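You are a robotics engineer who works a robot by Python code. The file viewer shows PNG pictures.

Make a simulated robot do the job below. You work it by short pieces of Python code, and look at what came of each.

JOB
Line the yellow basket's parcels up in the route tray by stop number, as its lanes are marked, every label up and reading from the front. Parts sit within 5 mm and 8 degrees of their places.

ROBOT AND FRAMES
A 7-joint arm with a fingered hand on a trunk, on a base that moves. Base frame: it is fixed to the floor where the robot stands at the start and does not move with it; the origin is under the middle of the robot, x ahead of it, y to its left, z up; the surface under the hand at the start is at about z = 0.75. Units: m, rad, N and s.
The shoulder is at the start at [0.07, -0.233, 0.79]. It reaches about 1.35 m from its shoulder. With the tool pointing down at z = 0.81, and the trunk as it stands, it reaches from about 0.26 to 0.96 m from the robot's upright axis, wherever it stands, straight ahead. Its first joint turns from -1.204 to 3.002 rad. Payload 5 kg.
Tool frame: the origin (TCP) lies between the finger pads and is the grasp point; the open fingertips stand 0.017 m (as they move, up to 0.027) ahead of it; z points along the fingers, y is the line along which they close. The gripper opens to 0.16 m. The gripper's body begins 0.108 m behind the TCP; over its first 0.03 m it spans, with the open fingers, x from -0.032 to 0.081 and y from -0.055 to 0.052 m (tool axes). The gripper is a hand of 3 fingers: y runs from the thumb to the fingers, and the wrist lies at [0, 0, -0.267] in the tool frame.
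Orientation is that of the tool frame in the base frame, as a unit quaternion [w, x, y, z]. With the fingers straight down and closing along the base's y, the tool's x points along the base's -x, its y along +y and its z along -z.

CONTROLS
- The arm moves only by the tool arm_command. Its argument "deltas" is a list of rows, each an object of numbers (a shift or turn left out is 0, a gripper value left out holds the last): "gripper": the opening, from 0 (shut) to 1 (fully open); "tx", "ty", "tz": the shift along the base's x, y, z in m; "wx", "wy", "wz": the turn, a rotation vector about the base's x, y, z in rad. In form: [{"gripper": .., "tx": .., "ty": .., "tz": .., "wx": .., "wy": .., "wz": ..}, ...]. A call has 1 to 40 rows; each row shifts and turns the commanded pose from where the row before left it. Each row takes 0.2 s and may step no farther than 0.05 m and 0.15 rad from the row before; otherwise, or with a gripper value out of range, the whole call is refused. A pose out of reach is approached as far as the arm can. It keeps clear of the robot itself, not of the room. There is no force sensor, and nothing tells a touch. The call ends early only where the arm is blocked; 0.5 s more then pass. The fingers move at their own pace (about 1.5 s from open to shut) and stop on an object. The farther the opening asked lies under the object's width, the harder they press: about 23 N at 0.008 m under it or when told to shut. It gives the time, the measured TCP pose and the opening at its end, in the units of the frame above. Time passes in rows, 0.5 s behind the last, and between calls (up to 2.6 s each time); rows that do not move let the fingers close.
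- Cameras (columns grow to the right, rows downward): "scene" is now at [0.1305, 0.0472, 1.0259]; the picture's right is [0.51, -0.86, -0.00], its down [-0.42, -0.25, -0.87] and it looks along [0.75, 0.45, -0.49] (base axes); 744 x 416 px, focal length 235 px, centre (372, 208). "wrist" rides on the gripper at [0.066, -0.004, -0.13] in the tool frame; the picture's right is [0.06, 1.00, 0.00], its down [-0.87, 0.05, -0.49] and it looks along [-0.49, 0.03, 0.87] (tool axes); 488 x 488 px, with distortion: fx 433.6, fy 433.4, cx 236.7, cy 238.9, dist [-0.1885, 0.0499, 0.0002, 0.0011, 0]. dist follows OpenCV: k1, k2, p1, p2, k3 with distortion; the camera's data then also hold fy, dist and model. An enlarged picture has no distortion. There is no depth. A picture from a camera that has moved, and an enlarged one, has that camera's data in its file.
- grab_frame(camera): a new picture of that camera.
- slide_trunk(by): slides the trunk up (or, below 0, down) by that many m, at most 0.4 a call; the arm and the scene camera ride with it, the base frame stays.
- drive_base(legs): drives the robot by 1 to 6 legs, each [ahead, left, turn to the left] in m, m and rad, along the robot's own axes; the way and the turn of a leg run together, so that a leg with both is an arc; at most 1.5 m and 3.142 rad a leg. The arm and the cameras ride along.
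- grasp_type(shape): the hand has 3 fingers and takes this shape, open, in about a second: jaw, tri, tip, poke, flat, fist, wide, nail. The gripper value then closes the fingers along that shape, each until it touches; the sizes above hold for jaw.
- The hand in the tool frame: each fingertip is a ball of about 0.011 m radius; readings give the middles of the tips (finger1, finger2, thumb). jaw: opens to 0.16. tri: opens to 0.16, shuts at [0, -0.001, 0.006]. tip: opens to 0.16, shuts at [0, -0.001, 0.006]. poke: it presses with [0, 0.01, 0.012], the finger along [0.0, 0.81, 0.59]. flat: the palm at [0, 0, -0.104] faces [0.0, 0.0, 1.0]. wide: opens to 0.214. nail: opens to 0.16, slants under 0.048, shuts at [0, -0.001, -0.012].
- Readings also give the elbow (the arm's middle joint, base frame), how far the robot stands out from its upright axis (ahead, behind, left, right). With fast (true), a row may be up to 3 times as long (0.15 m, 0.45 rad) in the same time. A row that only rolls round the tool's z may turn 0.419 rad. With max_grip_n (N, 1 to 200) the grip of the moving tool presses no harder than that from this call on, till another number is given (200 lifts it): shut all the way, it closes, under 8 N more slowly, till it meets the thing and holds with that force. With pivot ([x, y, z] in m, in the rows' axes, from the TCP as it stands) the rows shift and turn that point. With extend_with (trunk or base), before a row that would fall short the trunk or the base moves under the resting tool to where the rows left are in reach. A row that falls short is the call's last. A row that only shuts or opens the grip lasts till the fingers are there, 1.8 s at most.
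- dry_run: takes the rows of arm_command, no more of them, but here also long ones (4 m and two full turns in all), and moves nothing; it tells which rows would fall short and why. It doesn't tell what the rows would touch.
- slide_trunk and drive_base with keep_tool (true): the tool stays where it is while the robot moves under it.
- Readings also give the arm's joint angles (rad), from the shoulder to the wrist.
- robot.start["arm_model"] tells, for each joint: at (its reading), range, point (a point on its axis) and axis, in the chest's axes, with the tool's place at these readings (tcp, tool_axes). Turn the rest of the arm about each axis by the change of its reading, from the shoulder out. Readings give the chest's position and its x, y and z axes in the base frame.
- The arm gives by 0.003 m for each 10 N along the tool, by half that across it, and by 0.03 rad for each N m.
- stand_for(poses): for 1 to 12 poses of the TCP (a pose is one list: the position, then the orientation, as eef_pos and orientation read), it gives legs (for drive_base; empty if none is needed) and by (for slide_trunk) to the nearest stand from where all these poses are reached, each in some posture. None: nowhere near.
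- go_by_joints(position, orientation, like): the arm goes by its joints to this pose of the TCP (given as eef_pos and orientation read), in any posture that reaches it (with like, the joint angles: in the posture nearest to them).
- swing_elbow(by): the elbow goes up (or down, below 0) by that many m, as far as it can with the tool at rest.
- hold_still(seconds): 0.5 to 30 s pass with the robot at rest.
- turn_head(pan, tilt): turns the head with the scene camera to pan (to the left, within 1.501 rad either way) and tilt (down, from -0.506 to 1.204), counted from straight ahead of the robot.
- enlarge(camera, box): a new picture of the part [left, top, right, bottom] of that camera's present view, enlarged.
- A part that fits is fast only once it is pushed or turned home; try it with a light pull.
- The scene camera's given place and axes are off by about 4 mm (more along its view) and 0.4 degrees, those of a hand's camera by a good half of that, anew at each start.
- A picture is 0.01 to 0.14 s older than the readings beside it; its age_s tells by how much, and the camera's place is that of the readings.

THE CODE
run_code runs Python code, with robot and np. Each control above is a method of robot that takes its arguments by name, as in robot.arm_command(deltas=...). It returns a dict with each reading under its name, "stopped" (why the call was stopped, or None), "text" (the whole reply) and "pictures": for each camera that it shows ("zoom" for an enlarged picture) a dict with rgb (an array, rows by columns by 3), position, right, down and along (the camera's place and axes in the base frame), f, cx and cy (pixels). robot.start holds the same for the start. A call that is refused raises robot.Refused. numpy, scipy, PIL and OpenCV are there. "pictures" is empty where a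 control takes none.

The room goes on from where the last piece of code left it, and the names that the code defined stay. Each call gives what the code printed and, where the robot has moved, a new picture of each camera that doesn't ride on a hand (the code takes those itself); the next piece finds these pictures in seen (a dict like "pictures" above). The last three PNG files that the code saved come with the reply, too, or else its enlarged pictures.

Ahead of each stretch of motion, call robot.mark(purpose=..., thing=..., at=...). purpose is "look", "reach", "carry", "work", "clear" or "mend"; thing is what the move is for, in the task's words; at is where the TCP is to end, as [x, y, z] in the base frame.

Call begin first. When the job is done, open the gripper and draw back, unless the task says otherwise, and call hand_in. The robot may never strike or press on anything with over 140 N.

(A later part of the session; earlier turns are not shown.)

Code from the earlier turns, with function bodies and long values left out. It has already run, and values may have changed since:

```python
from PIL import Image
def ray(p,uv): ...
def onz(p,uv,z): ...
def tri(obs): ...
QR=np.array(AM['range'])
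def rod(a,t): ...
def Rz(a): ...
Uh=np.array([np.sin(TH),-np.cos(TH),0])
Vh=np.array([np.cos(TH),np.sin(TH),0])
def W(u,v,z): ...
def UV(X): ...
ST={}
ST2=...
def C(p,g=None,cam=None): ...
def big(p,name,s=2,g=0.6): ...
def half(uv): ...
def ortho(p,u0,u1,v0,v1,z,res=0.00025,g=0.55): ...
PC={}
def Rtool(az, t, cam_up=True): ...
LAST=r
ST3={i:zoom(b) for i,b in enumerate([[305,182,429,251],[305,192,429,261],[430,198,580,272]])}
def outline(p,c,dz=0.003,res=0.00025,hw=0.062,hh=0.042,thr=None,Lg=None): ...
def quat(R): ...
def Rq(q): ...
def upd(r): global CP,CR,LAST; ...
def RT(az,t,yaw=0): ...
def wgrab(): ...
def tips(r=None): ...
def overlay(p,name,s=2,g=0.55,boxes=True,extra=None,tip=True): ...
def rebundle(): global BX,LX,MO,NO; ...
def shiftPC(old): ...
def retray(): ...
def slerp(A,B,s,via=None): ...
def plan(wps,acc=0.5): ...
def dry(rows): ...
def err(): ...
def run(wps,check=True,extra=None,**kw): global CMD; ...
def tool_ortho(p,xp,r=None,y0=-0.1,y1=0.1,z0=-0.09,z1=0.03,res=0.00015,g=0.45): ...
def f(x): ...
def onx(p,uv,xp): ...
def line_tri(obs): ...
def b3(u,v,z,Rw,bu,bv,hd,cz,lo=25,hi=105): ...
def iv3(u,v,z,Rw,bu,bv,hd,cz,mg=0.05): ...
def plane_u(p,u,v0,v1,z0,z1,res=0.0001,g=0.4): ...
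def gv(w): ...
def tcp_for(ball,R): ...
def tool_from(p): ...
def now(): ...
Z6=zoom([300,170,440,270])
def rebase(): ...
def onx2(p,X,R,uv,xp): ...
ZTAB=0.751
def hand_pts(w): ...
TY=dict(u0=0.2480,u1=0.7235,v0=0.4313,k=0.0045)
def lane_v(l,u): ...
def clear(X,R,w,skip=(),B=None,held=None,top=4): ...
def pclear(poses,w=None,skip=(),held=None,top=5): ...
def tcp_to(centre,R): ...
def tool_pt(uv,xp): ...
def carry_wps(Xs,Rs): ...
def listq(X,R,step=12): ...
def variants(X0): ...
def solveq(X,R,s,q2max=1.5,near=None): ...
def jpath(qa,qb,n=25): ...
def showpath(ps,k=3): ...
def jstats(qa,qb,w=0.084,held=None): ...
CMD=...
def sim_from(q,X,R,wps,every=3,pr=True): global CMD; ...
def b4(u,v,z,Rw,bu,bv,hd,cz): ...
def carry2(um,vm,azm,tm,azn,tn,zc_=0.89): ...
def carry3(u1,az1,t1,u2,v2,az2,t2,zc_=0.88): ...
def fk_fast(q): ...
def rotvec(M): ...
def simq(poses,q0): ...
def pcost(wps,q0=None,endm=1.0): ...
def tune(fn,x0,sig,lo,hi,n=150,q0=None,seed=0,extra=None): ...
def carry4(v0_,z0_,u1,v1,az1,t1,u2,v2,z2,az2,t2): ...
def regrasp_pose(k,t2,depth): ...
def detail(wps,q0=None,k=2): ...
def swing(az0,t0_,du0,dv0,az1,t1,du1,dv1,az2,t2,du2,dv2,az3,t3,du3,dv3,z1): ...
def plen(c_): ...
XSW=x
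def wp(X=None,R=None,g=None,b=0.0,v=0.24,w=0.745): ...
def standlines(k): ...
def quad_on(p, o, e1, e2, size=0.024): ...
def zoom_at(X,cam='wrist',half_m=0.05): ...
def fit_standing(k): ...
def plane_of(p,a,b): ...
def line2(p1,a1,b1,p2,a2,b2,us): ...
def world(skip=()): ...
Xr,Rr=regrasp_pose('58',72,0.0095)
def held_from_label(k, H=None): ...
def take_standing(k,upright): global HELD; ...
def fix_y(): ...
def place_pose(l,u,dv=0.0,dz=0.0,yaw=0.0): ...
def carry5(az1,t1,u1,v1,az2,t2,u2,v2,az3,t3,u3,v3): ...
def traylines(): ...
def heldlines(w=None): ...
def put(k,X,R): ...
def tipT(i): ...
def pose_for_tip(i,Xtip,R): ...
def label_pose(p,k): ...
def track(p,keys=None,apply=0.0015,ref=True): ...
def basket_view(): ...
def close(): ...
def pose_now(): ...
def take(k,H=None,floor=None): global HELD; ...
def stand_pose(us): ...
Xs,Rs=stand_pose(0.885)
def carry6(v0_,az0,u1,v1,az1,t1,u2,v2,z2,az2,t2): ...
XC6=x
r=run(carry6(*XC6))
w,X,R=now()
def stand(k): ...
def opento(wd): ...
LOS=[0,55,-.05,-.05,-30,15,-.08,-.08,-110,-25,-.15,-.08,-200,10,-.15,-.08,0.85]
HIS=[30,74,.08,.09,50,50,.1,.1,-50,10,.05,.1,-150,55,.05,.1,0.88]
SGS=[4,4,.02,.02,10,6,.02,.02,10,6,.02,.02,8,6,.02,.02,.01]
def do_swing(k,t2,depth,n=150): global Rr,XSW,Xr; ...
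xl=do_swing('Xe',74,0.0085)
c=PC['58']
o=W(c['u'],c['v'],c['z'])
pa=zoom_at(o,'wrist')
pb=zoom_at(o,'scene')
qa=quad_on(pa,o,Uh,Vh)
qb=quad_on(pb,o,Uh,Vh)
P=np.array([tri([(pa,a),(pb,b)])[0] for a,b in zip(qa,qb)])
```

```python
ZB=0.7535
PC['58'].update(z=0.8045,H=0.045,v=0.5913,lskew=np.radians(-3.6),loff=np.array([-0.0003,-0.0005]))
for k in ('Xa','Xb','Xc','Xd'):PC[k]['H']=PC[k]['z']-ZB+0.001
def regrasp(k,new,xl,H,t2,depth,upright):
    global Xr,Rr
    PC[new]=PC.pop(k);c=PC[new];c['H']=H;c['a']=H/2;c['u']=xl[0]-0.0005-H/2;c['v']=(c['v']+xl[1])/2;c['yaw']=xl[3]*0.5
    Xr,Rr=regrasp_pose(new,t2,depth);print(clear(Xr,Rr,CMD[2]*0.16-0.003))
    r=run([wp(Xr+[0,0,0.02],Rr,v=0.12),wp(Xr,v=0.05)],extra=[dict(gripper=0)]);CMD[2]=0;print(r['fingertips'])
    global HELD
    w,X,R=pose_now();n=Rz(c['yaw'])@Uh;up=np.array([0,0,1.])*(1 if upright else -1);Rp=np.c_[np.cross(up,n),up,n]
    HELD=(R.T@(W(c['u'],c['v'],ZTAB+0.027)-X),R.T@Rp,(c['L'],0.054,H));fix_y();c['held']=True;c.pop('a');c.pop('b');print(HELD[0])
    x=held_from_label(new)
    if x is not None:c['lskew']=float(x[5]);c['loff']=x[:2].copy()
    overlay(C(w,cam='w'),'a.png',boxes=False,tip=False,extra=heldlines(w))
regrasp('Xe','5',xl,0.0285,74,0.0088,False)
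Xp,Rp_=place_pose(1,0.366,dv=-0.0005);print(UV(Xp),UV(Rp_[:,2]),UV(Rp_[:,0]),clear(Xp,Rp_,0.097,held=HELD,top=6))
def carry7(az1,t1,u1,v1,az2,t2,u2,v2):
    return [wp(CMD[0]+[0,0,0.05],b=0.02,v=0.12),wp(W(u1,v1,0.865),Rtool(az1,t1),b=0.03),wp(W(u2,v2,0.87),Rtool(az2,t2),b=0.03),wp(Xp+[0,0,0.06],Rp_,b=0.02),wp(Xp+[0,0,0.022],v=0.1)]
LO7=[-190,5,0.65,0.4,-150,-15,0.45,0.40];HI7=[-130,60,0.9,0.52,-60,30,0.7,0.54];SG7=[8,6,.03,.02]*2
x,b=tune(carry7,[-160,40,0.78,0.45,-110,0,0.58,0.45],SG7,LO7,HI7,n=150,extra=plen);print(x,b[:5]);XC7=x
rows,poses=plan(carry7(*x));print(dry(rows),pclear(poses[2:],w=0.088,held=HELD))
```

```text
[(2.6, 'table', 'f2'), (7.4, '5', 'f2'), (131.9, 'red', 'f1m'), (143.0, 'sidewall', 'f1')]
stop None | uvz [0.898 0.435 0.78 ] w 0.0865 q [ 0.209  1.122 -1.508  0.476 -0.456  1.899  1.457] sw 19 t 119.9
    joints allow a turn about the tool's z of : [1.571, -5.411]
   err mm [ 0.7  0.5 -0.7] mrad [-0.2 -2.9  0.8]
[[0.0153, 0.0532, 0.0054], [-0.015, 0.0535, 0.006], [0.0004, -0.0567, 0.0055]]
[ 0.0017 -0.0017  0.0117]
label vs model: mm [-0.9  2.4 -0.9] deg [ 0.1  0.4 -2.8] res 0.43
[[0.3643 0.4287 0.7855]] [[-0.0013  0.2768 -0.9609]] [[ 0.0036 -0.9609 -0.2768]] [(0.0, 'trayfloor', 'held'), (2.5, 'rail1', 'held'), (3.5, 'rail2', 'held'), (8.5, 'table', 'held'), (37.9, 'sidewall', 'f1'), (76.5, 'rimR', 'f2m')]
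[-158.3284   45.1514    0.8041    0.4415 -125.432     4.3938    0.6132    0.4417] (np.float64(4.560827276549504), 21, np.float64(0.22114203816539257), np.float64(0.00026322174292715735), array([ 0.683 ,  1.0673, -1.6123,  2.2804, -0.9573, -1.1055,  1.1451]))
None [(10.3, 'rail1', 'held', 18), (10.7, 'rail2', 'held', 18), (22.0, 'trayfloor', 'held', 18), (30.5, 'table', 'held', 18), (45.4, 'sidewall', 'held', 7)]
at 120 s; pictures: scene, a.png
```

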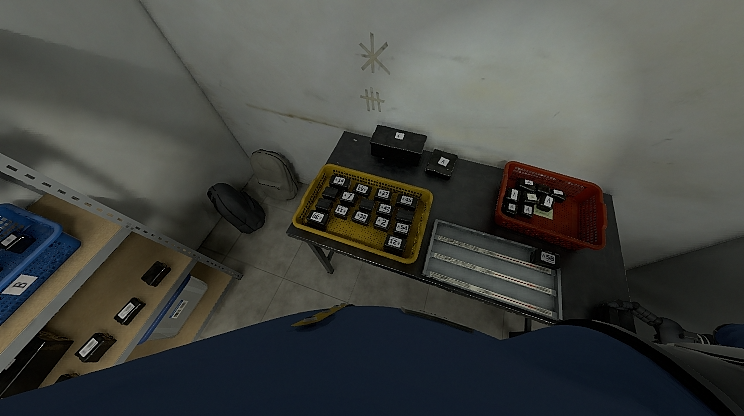

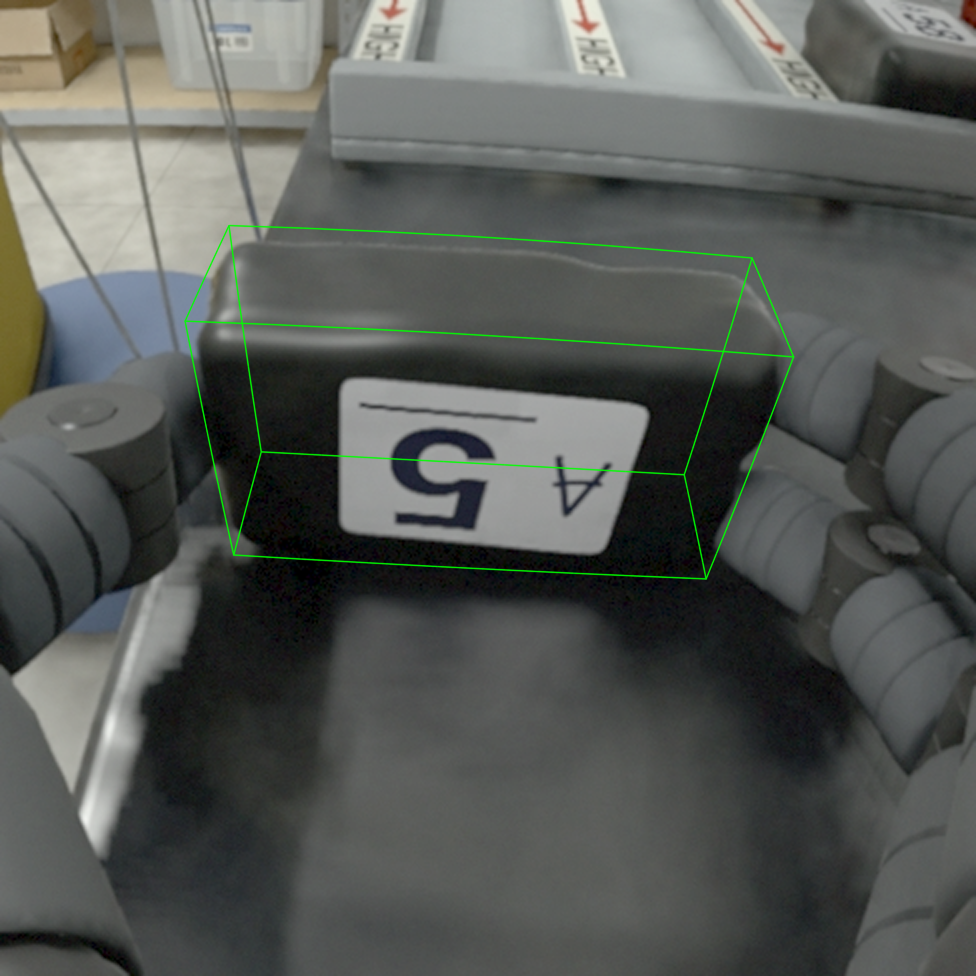

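```python
HELD[0][:]+=HELD[1][:,1]*0.0016;PC['5']['loff'][1]-=0.0016
Xp,Rp_=place_pose(1,0.366,dv=-0.0003)
robot.mark(purpose='carry',thing='parcel 5 to the lane for stops 1 to 19',at=Xp.tolist())
r=run(carry7(*XC7));print(r['fingertips'])
w,X,R=now();held_from_label('5');overlay(C(w,cam='w'),'a.png',boxes=False,extra=traylines()+heldlines(w),tip=False)
```

```text
stop None | uvz [0.3637 0.4275 0.8074] w 0.0862 q [ 0.695  1.08  -1.642  2.286 -0.901 -1.108  1.105] sw 74 t 124.8
    joints allow a turn about the tool's z of : [1.92, -4.363]
   err mm [-0.6  0.3 -0.1] mrad [0.1 3.1 2.1]
[[0.0153, 0.0532, 0.0054], [-0.015, 0.0535, 0.006], [0.0004, -0.0567, 0.0055]]
   settled err mm [ 0.6 -2.1  0.4] mrad [0.4 3.9 3.2]
label vs model: mm [-1.1 -3.5  0.6] deg [-9.8 -5.  -4.2] res 4.5
at 125 s; pictures: scene, a.png
```

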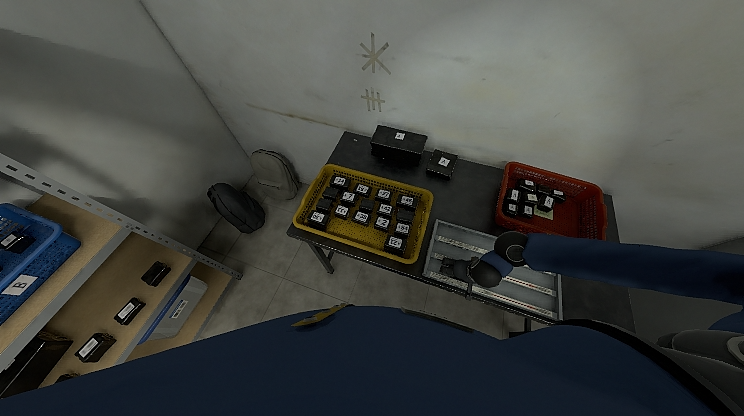

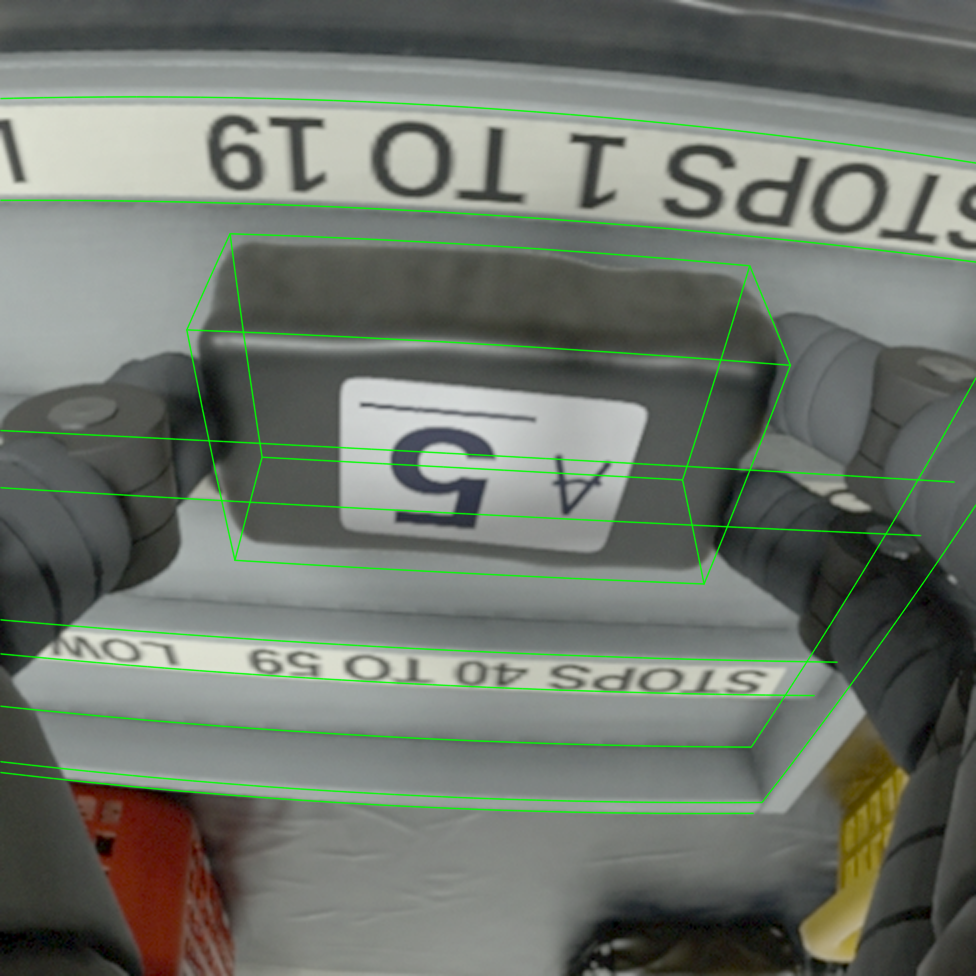

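```python
def pose_now():
    w=wgrab();X,R=tool_from(w);return w,0.8*X+0.2*np.array(LAST['eef_pos']),slerp(R,Rq(LAST['orientation']),0.3)
def corr(Xt,Rt=None):
    w,X,R=pose_now();d=X-CMD[0];print('   corr mm',np.round(UV(-d)[0]*1000,1))
    if Rt is None:return Xt-d
    return Xt-d,(R@CMD[1].T).T@Rt
Xp2,Rp2=corr(Xp+np.array([0,0,0.0003])-0.0004*Vh,Rp_)
r=run([wp(Xp2+[0,0,0.012],Rp2,v=0.06),wp(Xp2,v=0.035)])
w,X,R=pose_now();put('5',X,R)
robot.mark(purpose='clear',thing='parcel 5',at=(CMD[0]+[0,0,0.08]).tolist())
opento(0.100)
r=run([wp(CMD[0]+[0,0,0.075],v=0.15)])
w,X,R=now();overlay(C(w,cam='w'),'a.png',extra=traylines(),tip=False)
c=PC['5'];track(zoom_at(W(c['u'],c['v'],c['z'])),['5'],apply=0)
```

```text
corr mm [-0.4  1.7 -0.3]
stop None | uvz [0.3632 0.4277 0.7875] w 0.086 q [ 0.665  1.077 -1.649  2.246 -0.789 -1.108  0.998] sw 72 t 126.1
    joints allow a turn about the tool's z of : [2.094, -4.363]
   err mm [-0.7 -0.8  2. ] mrad [1.6 4.2 4.7]
5 put at [0.3663 0.4309 0.7754] yaw 0.4
stop None | uvz [0.3634 0.4282 0.7845] w 0.0993 q [ 0.663  1.072 -1.648  2.241 -0.799 -1.114  1.007] sw 72 t 128.3
    joints allow a turn about the tool's z of : [2.094, -4.363]
stop None | uvz [0.3638 0.4301 0.8588] w 0.0994 q [ 0.777  1.065 -1.623  2.375 -1.208 -1.079  1.401] sw 79 t 129.7
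    joints allow a turn about the tool's z of : [1.571, -4.363]
   err mm [-0.1  1.5 -1.7] mrad [3.4 3.5 4.6]
   settled err mm [-0.2  0.6 -1.5] mrad [1.4 2.3 6.1]
common [-0. -0.] {'5': ([-1.6, -0.9], np.float64(-0.1))}
  moved 5
at 130 s; pictures: scene, a.png
```

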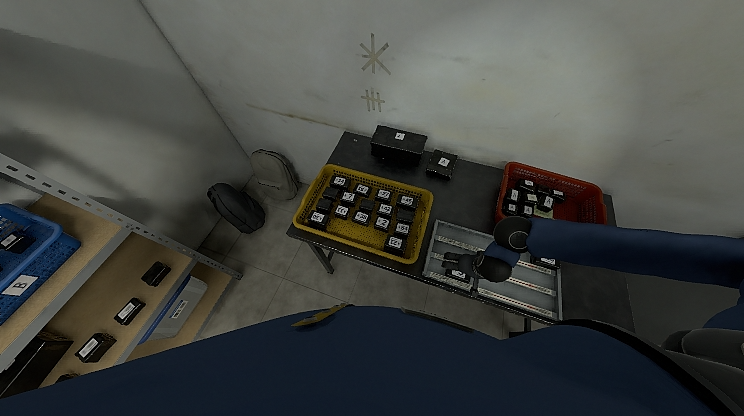

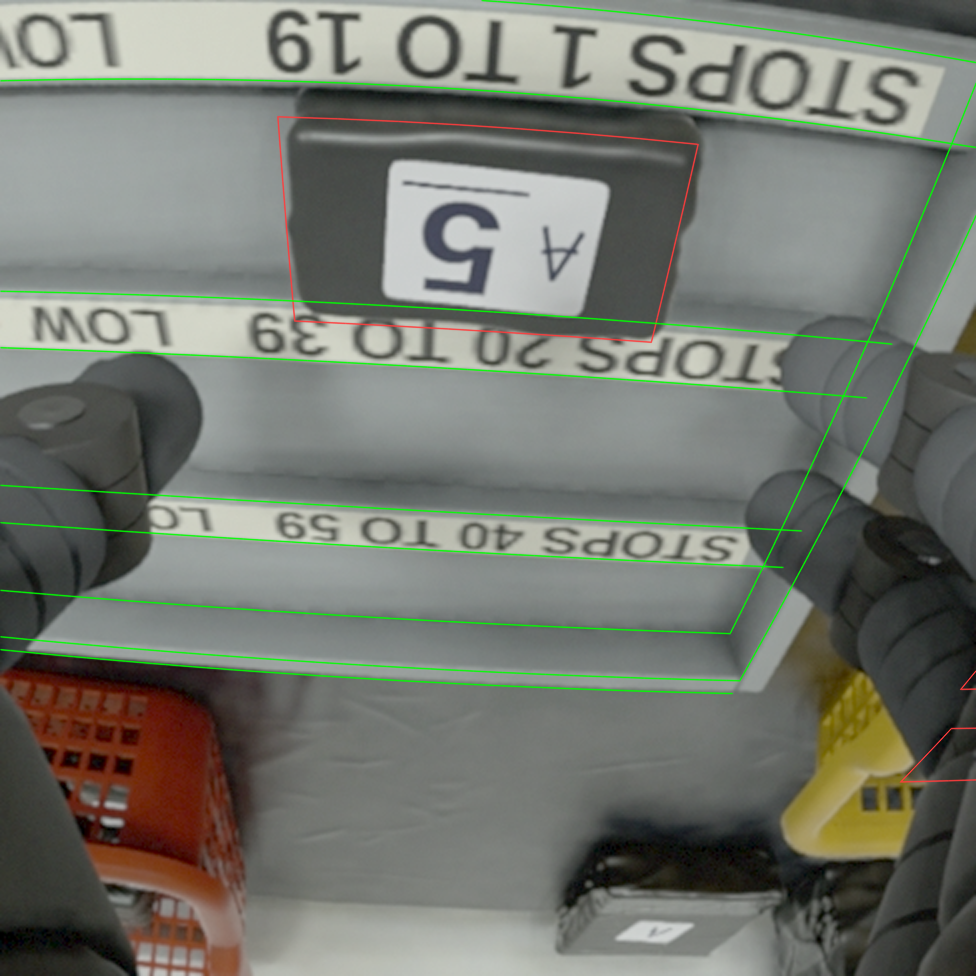

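```python
ZB=0.7525;ZF=0.7602;ZSC=0.7768
PC['5']['z']=0.7888;PC['5']['H']=0.0286
for k in ('Xa','Xb','Xc','Xd'):PC[k]['H']=PC[k]['z']-ZB
p3=C(ST3[2],'S3');p0=C(ST[3],'S0');p2=C(ST2[6],'S2');p6=C(Z6,'S6')
def line_v(obs):
    A=[];b=[]
    for p,uv in obs:
        r=UV(ray(p,uv))[0];o=UV(p['position'])[0];n=np.array([r[2],-r[0]]);n/=np.linalg.norm(n);A.append(n);b.append(n@o[[0,2]])
    return np.linalg.lstsq(np.array(A),np.array(b),rcond=None)[0]
print('right rim outer',line_v([(p3,half((58,560))),(p0,half((382,510)))]),UV(onz(p3,[half((58,560)),half((37,360)),half((20,200))],0.807)),UV(onz(p3,[half((37,360))],0.818)))
zb_=basket_view();big(zb_,'a.png')
Image.fromarray(ortho(zb_,-0.38,0.26,0.36,0.78,0.807,res=0.0005)).save('b.png')
```

```text
right rim outer [0.2019 0.8002] [[0.2001 0.4226 0.807 ]
 [0.2029 0.5103 0.807 ]
 [0.2053 0.5866 0.807 ]] [[0.1999 0.5054 0.818 ]]
at 130 s; pictures: a.png, b.png
```

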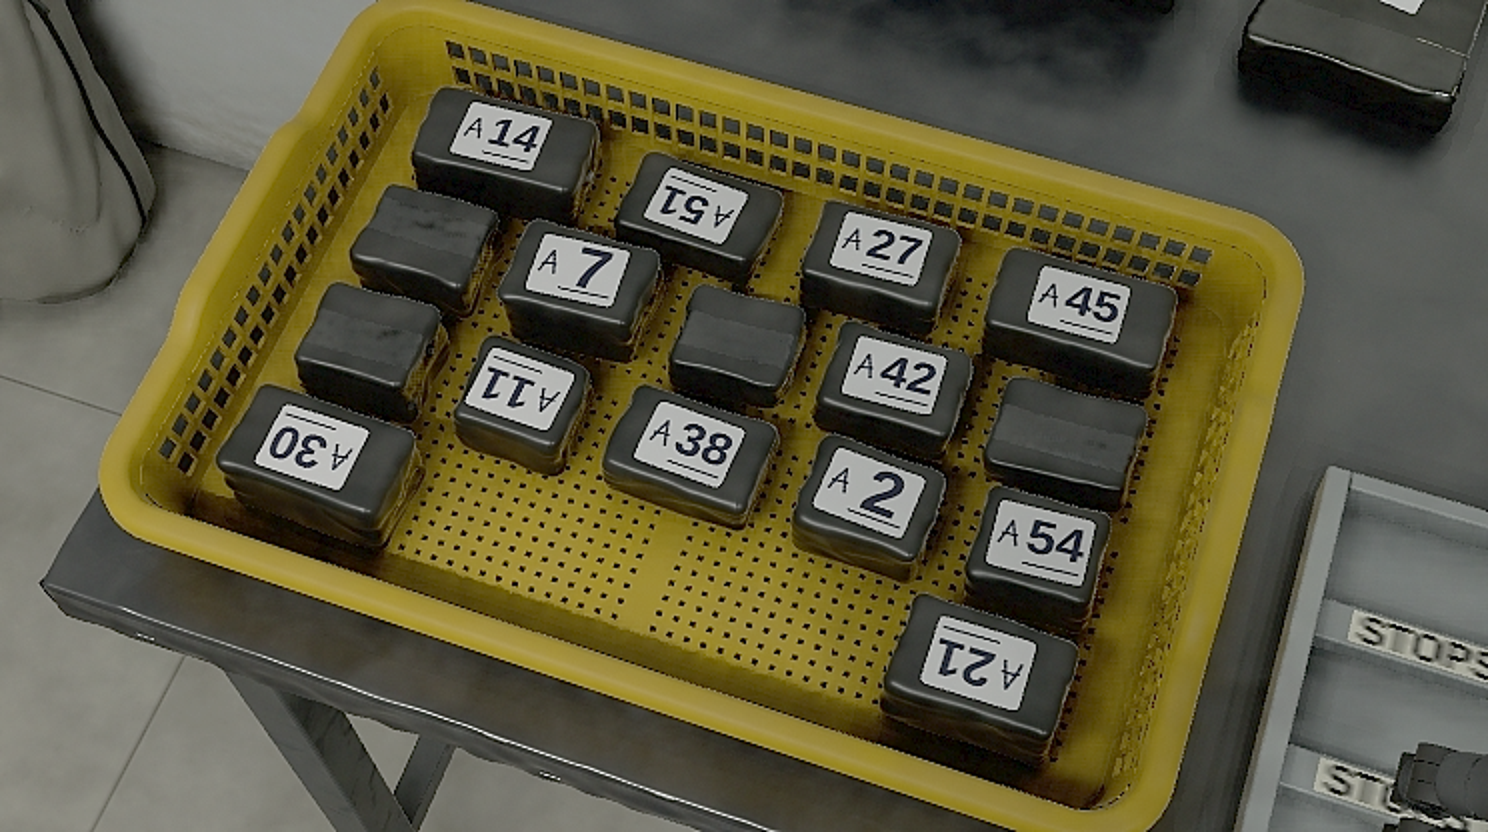

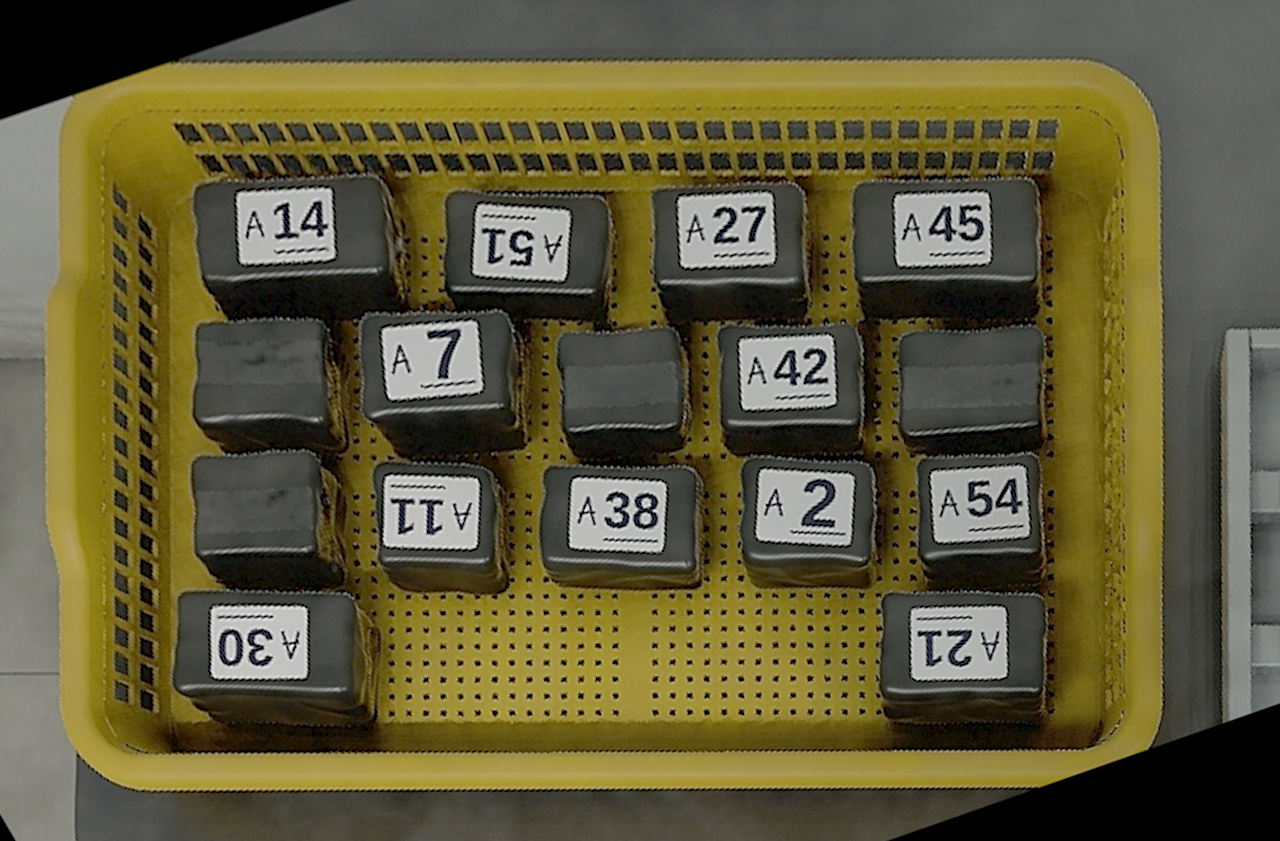

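```python
_world2=world
def world(skip=()):
    B=[b for b in _world2(skip) if b[0] not in('rimF','rimB','rimL','rimR','wF','wB','wL','wR','bfloor')]
    B.append(('bfloor',-0.0745,0.5675,0.74,0.245,0.15,0.7545-0.74,0))
    for nm,u,v,a,b,t in [('rimF',-0.0745,0.3945,0.275,0.009,0.809),('rimB',-0.0745,0.7405,0.275,0.009,0.809),('rimL',-0.3405,0.5675,0.009,0.18,0.809),('rimR',0.192,0.5675,0.009,0.18,0.809),
        ('hL',-0.3425,0.5675,0.008,0.07,0.821),('hR',0.194,0.5675,0.008,0.07,0.821),
        ('wF',-0.0745,0.405,0.27,0.006,0.783),('wB',-0.0745,0.730,0.27,0.006,0.783),('wL',-0.330,0.5675,0.006,0.17,0.783),('wR',0.181,0.5675,0.006,0.17,0.783)]:B.append((nm,u,v,0.74,a,b,t-0.74,0))
    return B
def grasp_pose(k,az,t=0,depth=0.004,du=0,dv=0,roll=0):
    c=PC[k];R=RT(az,t,c['yaw']);R=R@rod([1,0,0],np.radians(roll))
    return tcp_for(W(c['u'],c['v'],c['z']-depth)+Rz(c['yaw'])@(du*Uh+dv*Vh),R)+R[:,1]*0.0008,R
Xg,Rg=grasp_pose('42',-90,0,0.003);print(clear(Xg,Rg,0.0738,top=6))
wps=[wp(W(0.2,0.55,0.875),slerp(CMD[1],Rg,0.6),g=gv(0.0738),b=0.04),wp(Xg+[0,0,0.07]+0.02*Uh,Rg,b=0.03),wp(Xg+[0,0,0.022],v=0.12)]
print(pcost(wps)[:5],pclear(plan(wps)[1],w=0.1))
robot.mark(purpose='reach',thing='parcel 42',at=Xg.tolist())
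r=run(wps);print(UV(tips()))
w,X,R=now();overlay(C(w,cam='w'),'a.png',tip=False)
c=PC['42'];track(zoom_at(W(c['u'],c['v'],c['z'])),['42'],apply=None)
```

```text
[(-3.1, 'Xb', 'f1'), (-2.0, 'Xc', 'th'), (0.7, '42', 'th'), (17.7, '27', 'f2'), (18.3, 'bfloor', 'f1'), (19.4, '38', 'f1')]
(np.float64(1.8985518179391978), 13, np.float64(0.11394630405568296), np.float64(0.0001501326080506649), array([ 1.0587,  0.3774, -1.5879,  1.6118, -1.375 , -0.4844,  1.4446])) [(13.1, 'Xb', 'f1', 12), (14.6, 'Xc', 'th', 12), (20.2, '42', 'th', 12), (22.3, '27', 'f2', 12), (25.5, '38', 'f1', 12)]
stop None | uvz [0.0105 0.6026 0.8107] w 0.0732 q [ 1.244  0.356 -1.873  1.658 -1.173 -0.347  1.532] sw 83 t 132.8
    joints allow a turn about the tool's z of : [1.571, -4.712]
   err mm [-0.7 -1.5 -1.1] mrad [2.9 7.4 1.5]
[[-0.036   0.5861  0.8036]
 [-0.037   0.6165  0.8048]
 [ 0.0601  0.6038  0.8056]]
   settled err mm [ 0.5 -1.2 -1. ] mrad [ 1.5  4.9 -0.9]
common [ 0. -0.] {'42': ([0.8, -0.5], np.float64(0.1))}
at 133 s; pictures: scene, a.png
```

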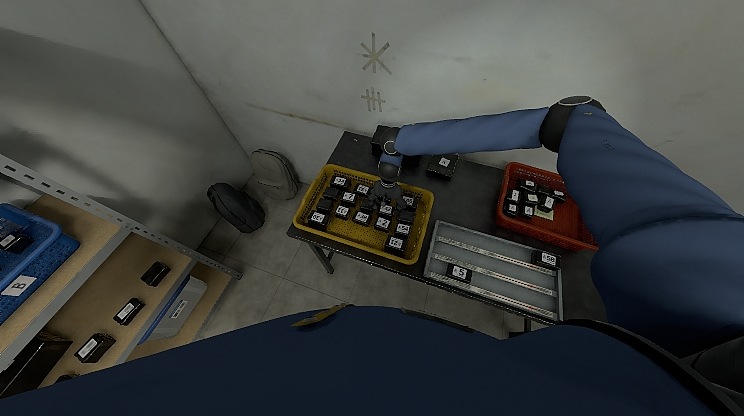

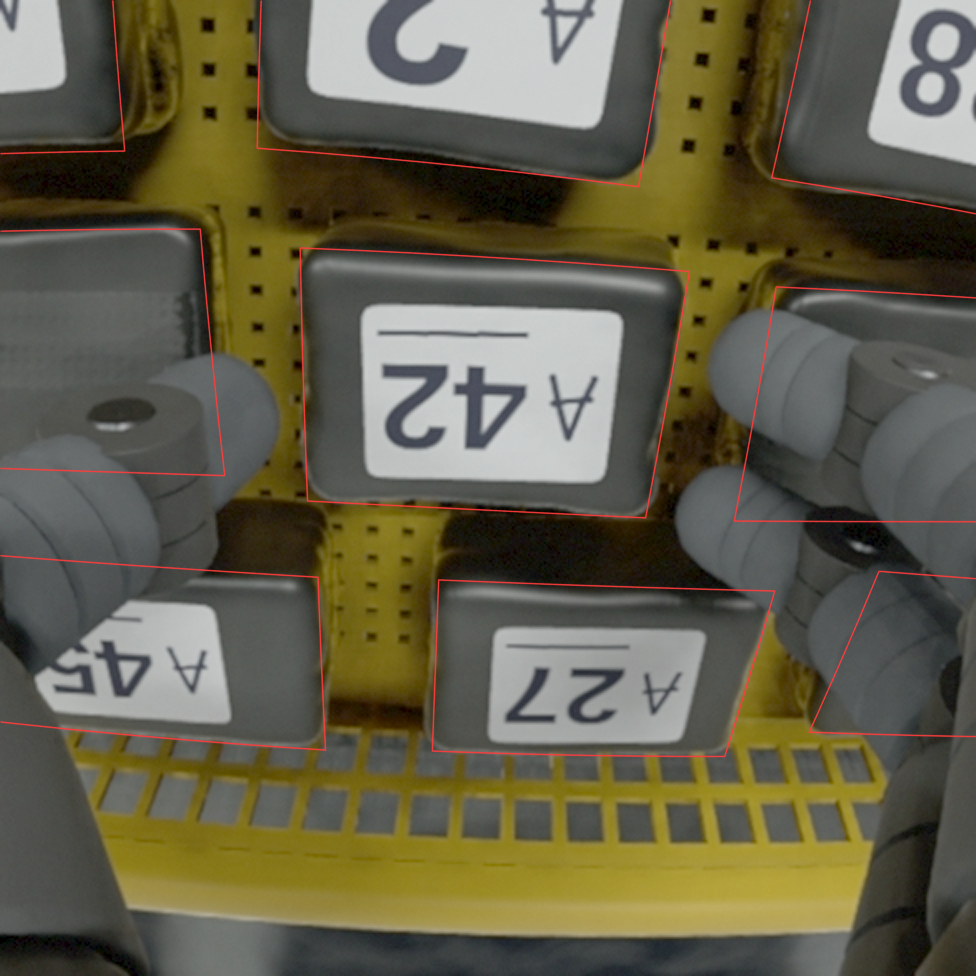

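```python
def zero(g=None):
    d=dict(tx=0,ty=0,tz=0,wx=0,wy=0,wz=0)
    if g is not None:d['gripper']=g
    return d
def seq(parts,**kw):
    # parts: lists of waypoints, or a number (opening in m; 0 shuts); sent as one call
    global CMD
    rows=[];sv=list(CMD)
    for p in parts:
        if isinstance(p,(int,float)):rows.append(dict(gripper=gv(p)));CMD[2]=gv(p)
        elif p=='rest':rows.append(zero())
        else:r_,ps=plan(p);rows+=r_;CMD=list(ps[-1])
    end=CMD;CMD=sv;assert len(rows)<=40,len(rows)
    d=robot.dry_run(deltas=rows).get('would fall short')
    if d:raise RuntimeError(d)
    r=upd(robot.arm_command(deltas=rows,**kw));CMD=end
    if r['stopped']:print(r['text']);raise RuntimeError('stopped')
    err();print(r['fingertips']);return r
Xg2,Rg2=corr(Xg+0.0005*Uh-0.0003*Vh,Rg)
r=seq([[wp(Xg2+[0,0,0.0042],Rg2,v=0.05)],'rest',0.085,0.0742,[wp(Xg2,v=0.03)],'rest',0])
w=take('42');held_from_label('42');overlay(C(w,cam='w'),'a.png',tip=False,extra=heldlines(w))
```

```text
corr mm [-0.3  1.3  1. ]
stop None | uvz [0.0103 0.6048 0.7894] w 0.067 q [ 1.229  0.342 -1.892  1.623 -1.147 -0.354  1.511] sw 82 t 136.0
    joints allow a turn about the tool's z of : [1.571, -4.712]
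   err mm [-1.1 -0.2 -1.4] mrad [ 9.   7.2 -1.2]
[[0.0154, 0.0439, 0.0059], [-0.0148, 0.0452, 0.0062], [0.0, -0.0453, 0.0047]]
held [ 0.0002 -0.0004  0.0198]
label vs model: mm [-0.1  0.6 -0.9] deg [-0.8 -0.9  1.6] res 0.36
at 136 s; pictures: scene, a.png
```

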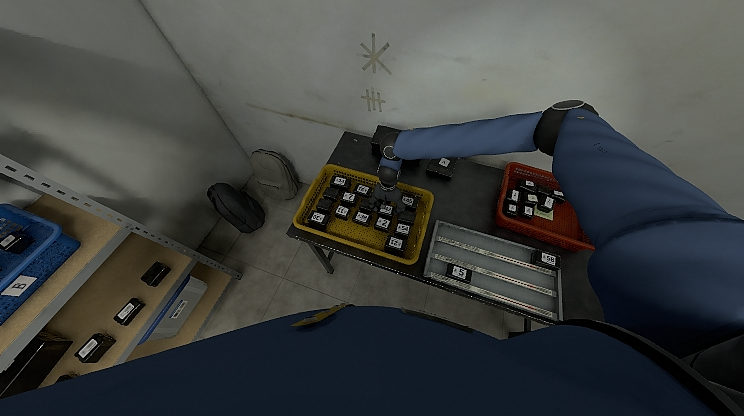

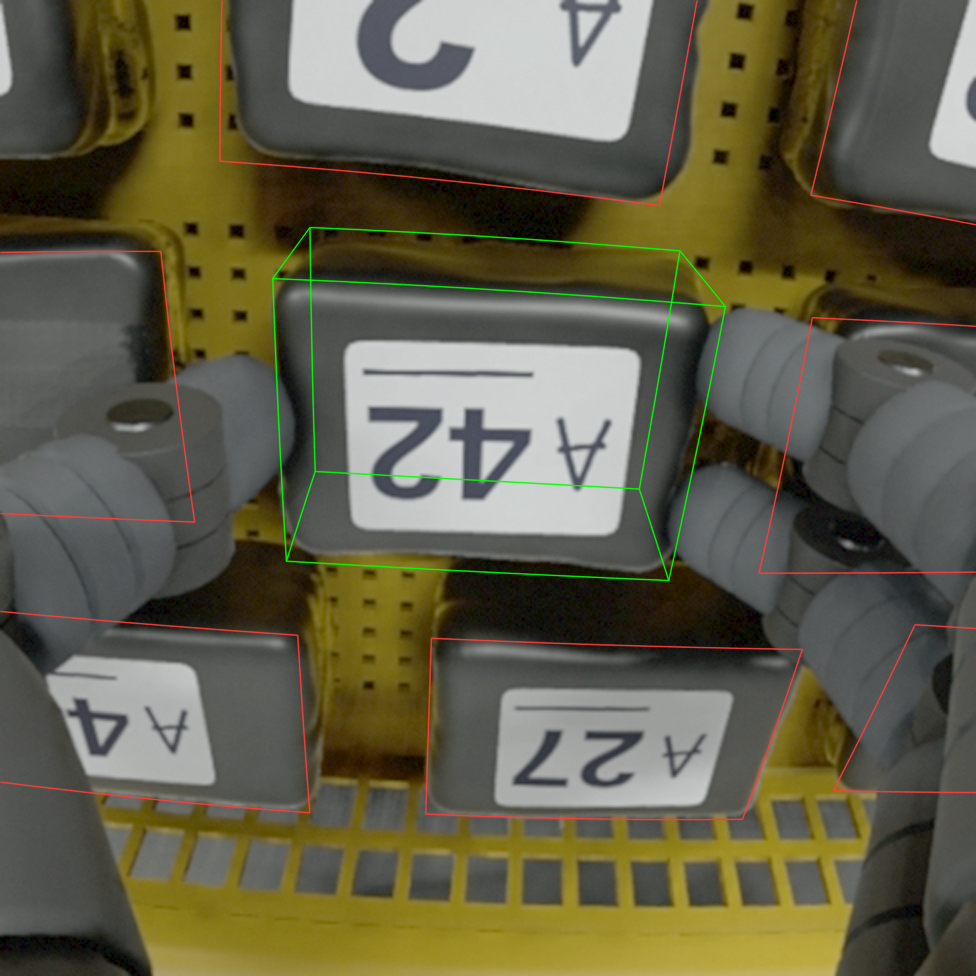

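```python
def setL(k):
    global HELD
    L=LAST['grip_width']+0.004;PC[k]['L']=L;HELD=(HELD[0],HELD[1],(L,)+tuple(HELD[2][1:]))
setL('42')
Xp,Rp_=place_pose(3,TY['u0']+PC['42']['L']/2+0.0012,dz=0.003,dv=-0.0003);print(UV(Xp),clear(Xp,Rp_,0.075,held=HELD,top=7))
def carry_simple(Xp,Rp,zc=0.885,stop=0.026,mids=()):
    X0=CMD[0];u0,v0,_=UV(X0)[0];u1,v1,_=UV(Xp)[0]
    return [wp(X0+[0,0,0.03],v=0.08),wp(W(u0+0.01*np.sign(u1-u0),v0,zc),b=0.035)]+list(mids)+[wp(W(u1,v1,zc-0.005),Rp,b=0.03),wp(Xp+[0,0,stop],v=0.12)]
wps=carry_simple(Xp+0.004*Uh,Rp_);print(pcost(wps)[:5],pclear(plan(wps)[1][3:],w=0.068,held=HELD))
robot.mark(purpose='carry',thing='parcel 42 to the lane for stops 40 to 59',at=Xp.tolist())
r=run(wps);print(r['fingertips'])
w,X,R=now();held_from_label('42');overlay(C(w,cam='w'),'a.png',boxes=False,extra=traylines()+heldlines(w),tip=False)
```

```text
[[0.2843 0.5902 0.8002]] [(0.6, 'sidewall', 'f1'), (2.7, 'rail3', 'held'), (3.0, 'trayfloor', 'held'), (3.3, 'backwall', 'held'), (7.6, 'hR', 'f2m'), (12.2, 'rimR', 'f2'), (12.2, 'table', 'held')]
(np.float64(1.310168089203409), 13, np.float64(0.0856719438175857), np.float64(0.00015686825516681086), array([ 1.2526,  0.8525, -1.9392,  1.9642, -1.068 , -0.4265,  1.3054])) [(8.2, 'backwall', 'held', 9), (9.5, 'sidewall', 'held', 9), (17.8, 'rail3', 'held', 9), (23.7, 'hR', 'held', 4), (29.0, 'trayfloor', 'held', 9)]
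stop None | uvz [0.288  0.5898 0.8258] w 0.0668 q [ 1.253  0.846 -1.937  1.963 -1.072 -0.428  1.309] sw 73 t 139.1
    joints allow a turn about the tool's z of : [1.745, -4.363]
   err mm [-0.3 -0.3 -0.4] mrad [0.3 2.3 1.8]
[[0.0154, 0.0439, 0.0059], [-0.0147, 0.0434, 0.0067], [0.0, -0.0453, 0.0047]]
   settled err mm [ 0.4 -1.4 -1. ] mrad [-0.5  0.5  1.5]
label vs model: mm [ 0.1  0.6 -0.9] deg [-1.  -0.4  1.8] res 0.09
at 139 s; pictures: scene, a.png
```

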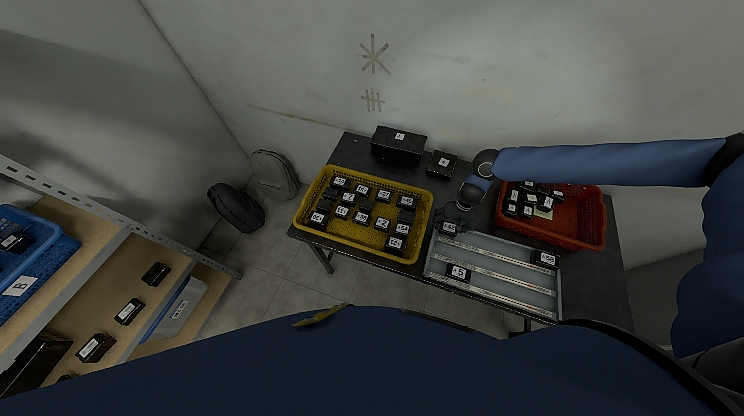

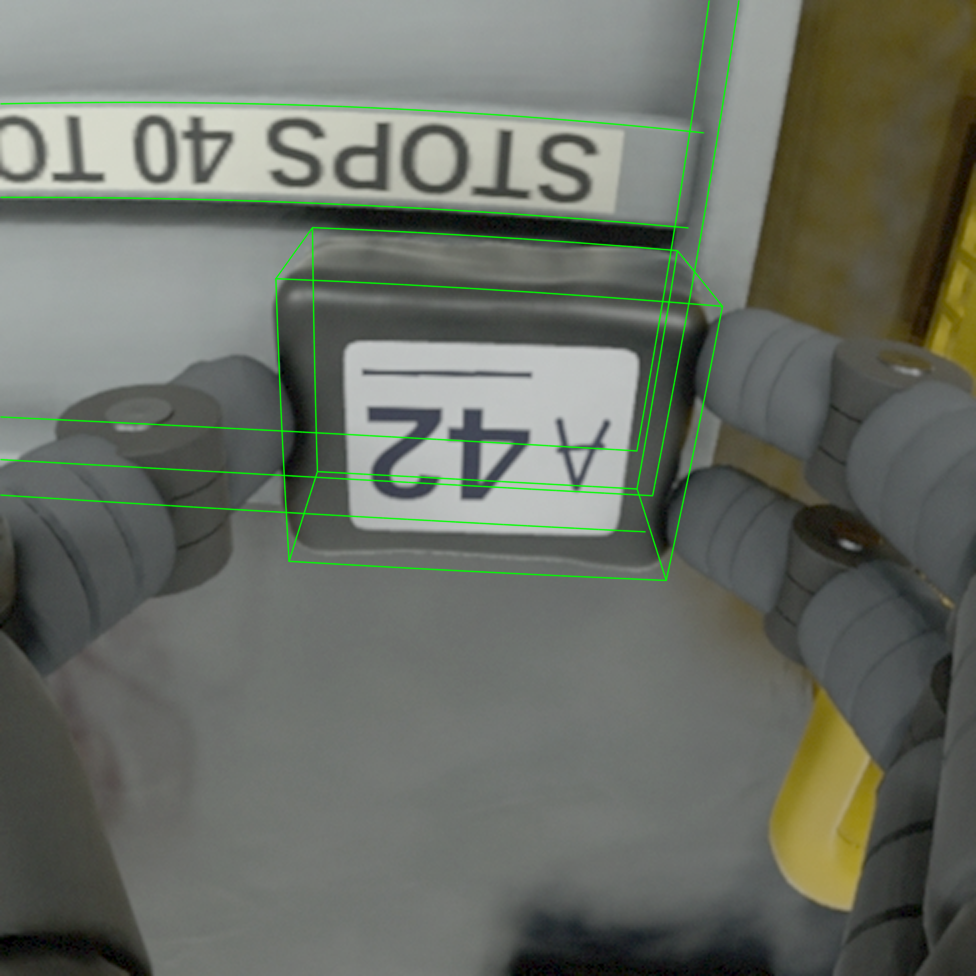

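```python
def finish(k,Xp,Rp,wopen,lift=0.075,approach=None,back=None,pre=0.012):
    Xp2,Rp2=corr(Xp,Rp);ap=approach if approach is not None else np.zeros(3)
    parts=[[wp(Xp2+ap+[0,0,pre],Rp2,v=0.06,b=0.002),wp(Xp2+ap*0.999,v=0.035)] if approach is None else [wp(Xp2+ap+[0,0,pre],Rp2,v=0.06,b=0.002),wp(Xp2+ap+[0,0,0.0015],v=0.04,b=0.001),wp(Xp2,v=0.02)]]
    r=seq(parts);w,X,R=pose_now();put(k,X,R)
    robot.mark(purpose='clear',thing='parcel '+k,at=(CMD[0]+[0,0,lift]).tolist())
    bk=back if back is not None else np.zeros(3)
    r=seq([wopen,[wp(CMD[0]+[0,0,0.02],v=0.08),wp(CMD[0]+bk+[0,0,lift],v=0.18)]])
    w,X,R=now();c=PC[k];track(zoom_at(W(c['u'],c['v'],c['z'])),[k],apply=0);overlay(C(w,cam='w'),'a.png',extra=traylines(),tip=False)
    print(k,'u %.4f..%.4f dv %.1f yaw %.1f'%(c['u']-c['L']/2,c['u']+c['L']/2,1000*(c['v']-lane_v(int(k)//20+1,c['u'])),np.degrees(c['yaw'])))
finish('42',Xp+[0,0,0.0003],Rp_,0.077,approach=0.003*Uh)
zb_=basket_view();track(zb_)
for k in ('Xb','Xc'):
    f,vis=outline(zb_,PC[k]);print(k,f,PC[k])
```

```text
corr mm [-0.2  1.2  0.9]
stop None | uvz [0.2825 0.5915 0.8026] w 0.0667 q [ 1.218  0.829 -1.936  1.922 -1.038 -0.436  1.278] sw 73 t 140.2
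    joints allow a turn about the tool's z of : [1.745, -4.363]
   err mm [-1.6  0.1  1.2] mrad [0.8 5.2 5.3]
[[0.0154, 0.0439, 0.0059], [-0.0147, 0.0434, 0.0067], [0.0, -0.0453, 0.0047]]
42 put at [0.2838 0.5906 0.7822] yaw 0.5
stop None | uvz [0.2834 0.5908 0.8766] w 0.0766 q [ 1.325  0.866 -1.92   2.04  -1.148 -0.391  1.382] sw 75 t 142.6
    joints allow a turn about the tool's z of : [1.571, -4.538]
   err mm [-0.7 -0.6  0.2] mrad [0.8 5.2 1.6]
[[0.0145, 0.0495, 0.007], [-0.0155, 0.0488, 0.0058], [0.0, -0.0503, 0.0051]]
   settled err mm [ 0.2 -1.  -0.3] mrad [1.5 4.2 4.3]
common [ 0. -0.] {'42': ([2.8, -0.5], np.float64(-0.1))}
  moved 42
42 u 0.2511..0.3221 dv -0.3 yaw 0.3
common [0.3 0.3] {'14': ([0.1, -0.1], np.float64(0.4)), '51': ([0.1, -0.1], np.float64(0.4)), '27': ([0.1, -0.1], np.float64(0.1)), '45': ([-0.0, -0.0], np.float64(0.2)), '7': ([0.0, 0.0], np.float64(0.0)), '42': ([-0.0, -0.5], np.float64(-0.1)), '11': ([-0.1, 0.0], np.float64(0.4)), '38': ([0.1, 0.0], np.float64(0.0)), '2': ([-0.0, 0.1], np.float64(0.0)), '54': ([-0.0, 0.1], np.float64(0.1)), '30': ([-0.0, -0.0], np.float64(0.1)), '21': ([0.0, 0.0], np.float64(0.1))}
Xb {'u': np.float64(-0.07826835579793698), 'v': np.float64(0.6054740247915794), 'yaw': np.float64(0.01745152805112698), 'L': np.float64(0.058952641979048835), 'Wd': np.float64(0.05038587339339165), 'Lmax': np.float64(0.061039990828652496)} {'u': np.float64(-0.07548324333436132), 'v': np.float64(0.6043180260385472), 'z': np.float64(0.7817695384745053), 'yaw': 0.05924549800104102, 'L': 0.062, 'H': np.float64(0.029269538474505308)}
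Xc {'u': np.float64(0.1083173134660145), 'v': np.float64(0.6062220491791346), 'yaw': np.float64(0.04204417893614662), 'L': np.float64(0.07000419631562599), 'Wd': np.float64(0.049532542281565), 'Lmax': np.float64(0.07356751537591186)} {'u': np.float64(0.10394158804220624), 'v': np.float64(0.6047681592082664), 'z': np.float64(0.7802695384745052), 'yaw': 0.03608136754765529, 'L': 0.072, 'H': np.float64(0.02776953847450525)}
at 143 s; pictures: scene, a.png
```

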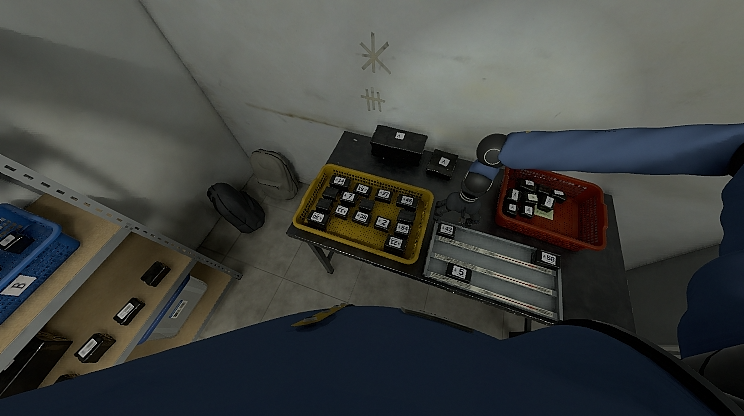

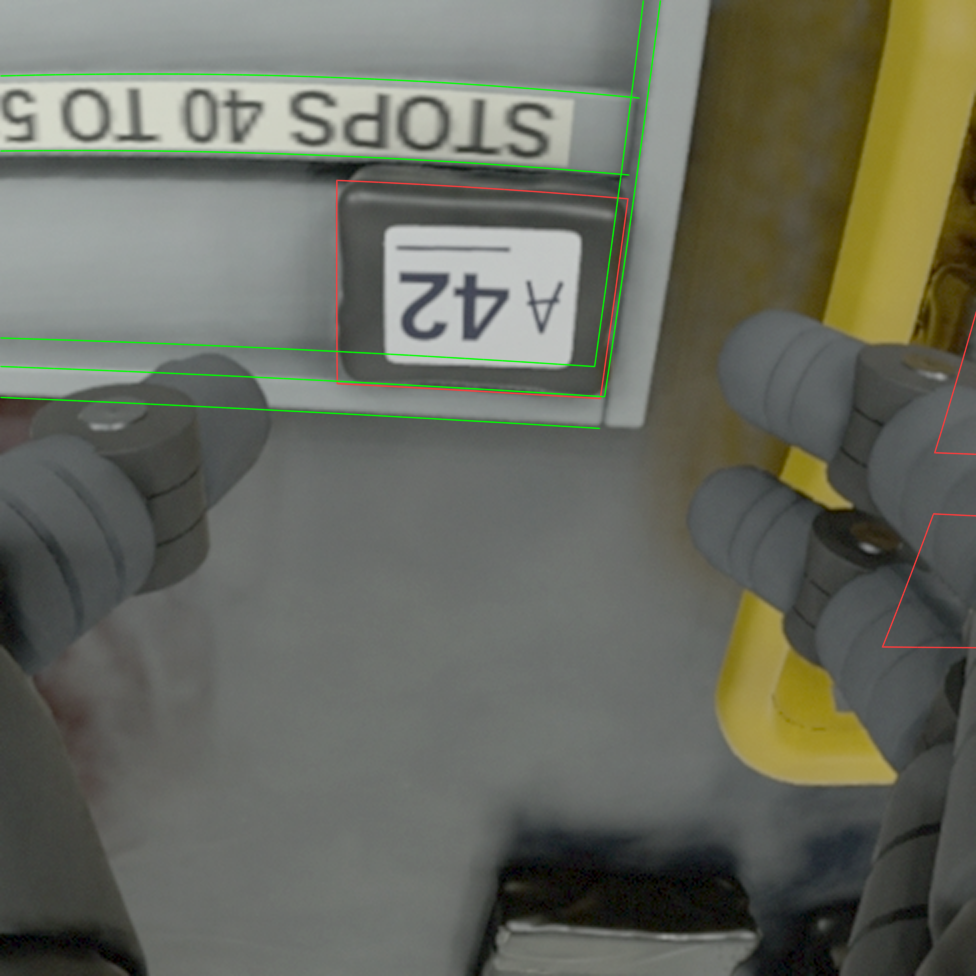

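```python
PC['42']['u']-=0.0007;PC['42']['loff']=PC['42']['loff']+np.array([0.0007,0])
PC['Xb'].update(u=-0.0786,v=0.6045,yaw=0.025);PC['Xc'].update(u=0.108,v=0.605,yaw=0.038)
Xg,Rg=grasp_pose('Xc',-90,-18,0.0082,du=-0.001,dv=-0.0015);print(clear(Xg,Rg,0.0765,top=7))
def reach(k,Xg,Rg,wopen,up=0.04,zc=0.88,name=None,mids=None):
    X0=CMD[0];u0,v0,z0=UV(X0)[0];u1,v1,_=UV(Xg)[0];s=np.sign(u0-u1)
    wps=(mids or [])+[wp(W(u1+0.015*s,v1,zc),Rg,b=0.03),wp(Xg+[0,0,up],v=0.14)];wps[0]['g']=gv(wopen)
    b=pcost(wps);cl=pclear(plan(wps)[1],w=wopen);print(b[:5],cl);assert cl[0][0]>3 and b[3]<0.002
    robot.mark(purpose='reach',thing=name or 'parcel '+k,at=Xg.tolist())
    r=run(wps);print(UV(tips()))
    w,X,R=now();overlay(C(w,cam='w'),'a.png',tip=False)
    c=PC[k]
    if 'loff' in c:return track(zoom_at(W(c['u'],c['v'],c['z'])),[k],apply=None)
reach('Xc',Xg,Rg,0.0765,up=0.045,name='thin label-down parcel by the right wall')
```

```text
[(1.0, 'Xc', 'th'), (1.9, 'bfloor', 'f1'), (3.0, 'wR', 'th'), (3.8, '2', 'f1'), (4.2, 'rimR', 'thm'), (5.4, 'table', 'f1'), (7.0, 'hR', 'thm')]
(np.float64(0.8132964747207895), 8, np.float64(0.0949486946142184), np.float64(0.00029729374051837293), array([ 1.2425,  0.4896, -1.9633,  1.9184, -1.1646, -0.771 ,  1.6291])) [(15.8, 'hR', 'th', 7), (17.1, 'rimR', 'th', 7), (24.3, 'Xc', 'f1', 7), (24.5, '2', 'f1', 7), (27.0, '54', 'f1', 7)]
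stop None | uvz [0.105  0.5986 0.8233] w 0.0766 q [ 1.232  0.499 -1.951  1.927 -1.166 -0.785  1.621] sw 80 t 145.3
    joints allow a turn about the tool's z of : [1.571, -4.887]
   err mm [-1.3 -3.   0.5] mrad [2.2 5.6 1.4]
[[0.056  0.585  0.8124]
 [0.0556 0.6132 0.8229]
 [0.1552 0.6021 0.8182]]
   settled err mm [ 0.8 -2.1 -0.1] mrad [2.8 4.8 2.2]
at 145 s; pictures: scene, a.png
```

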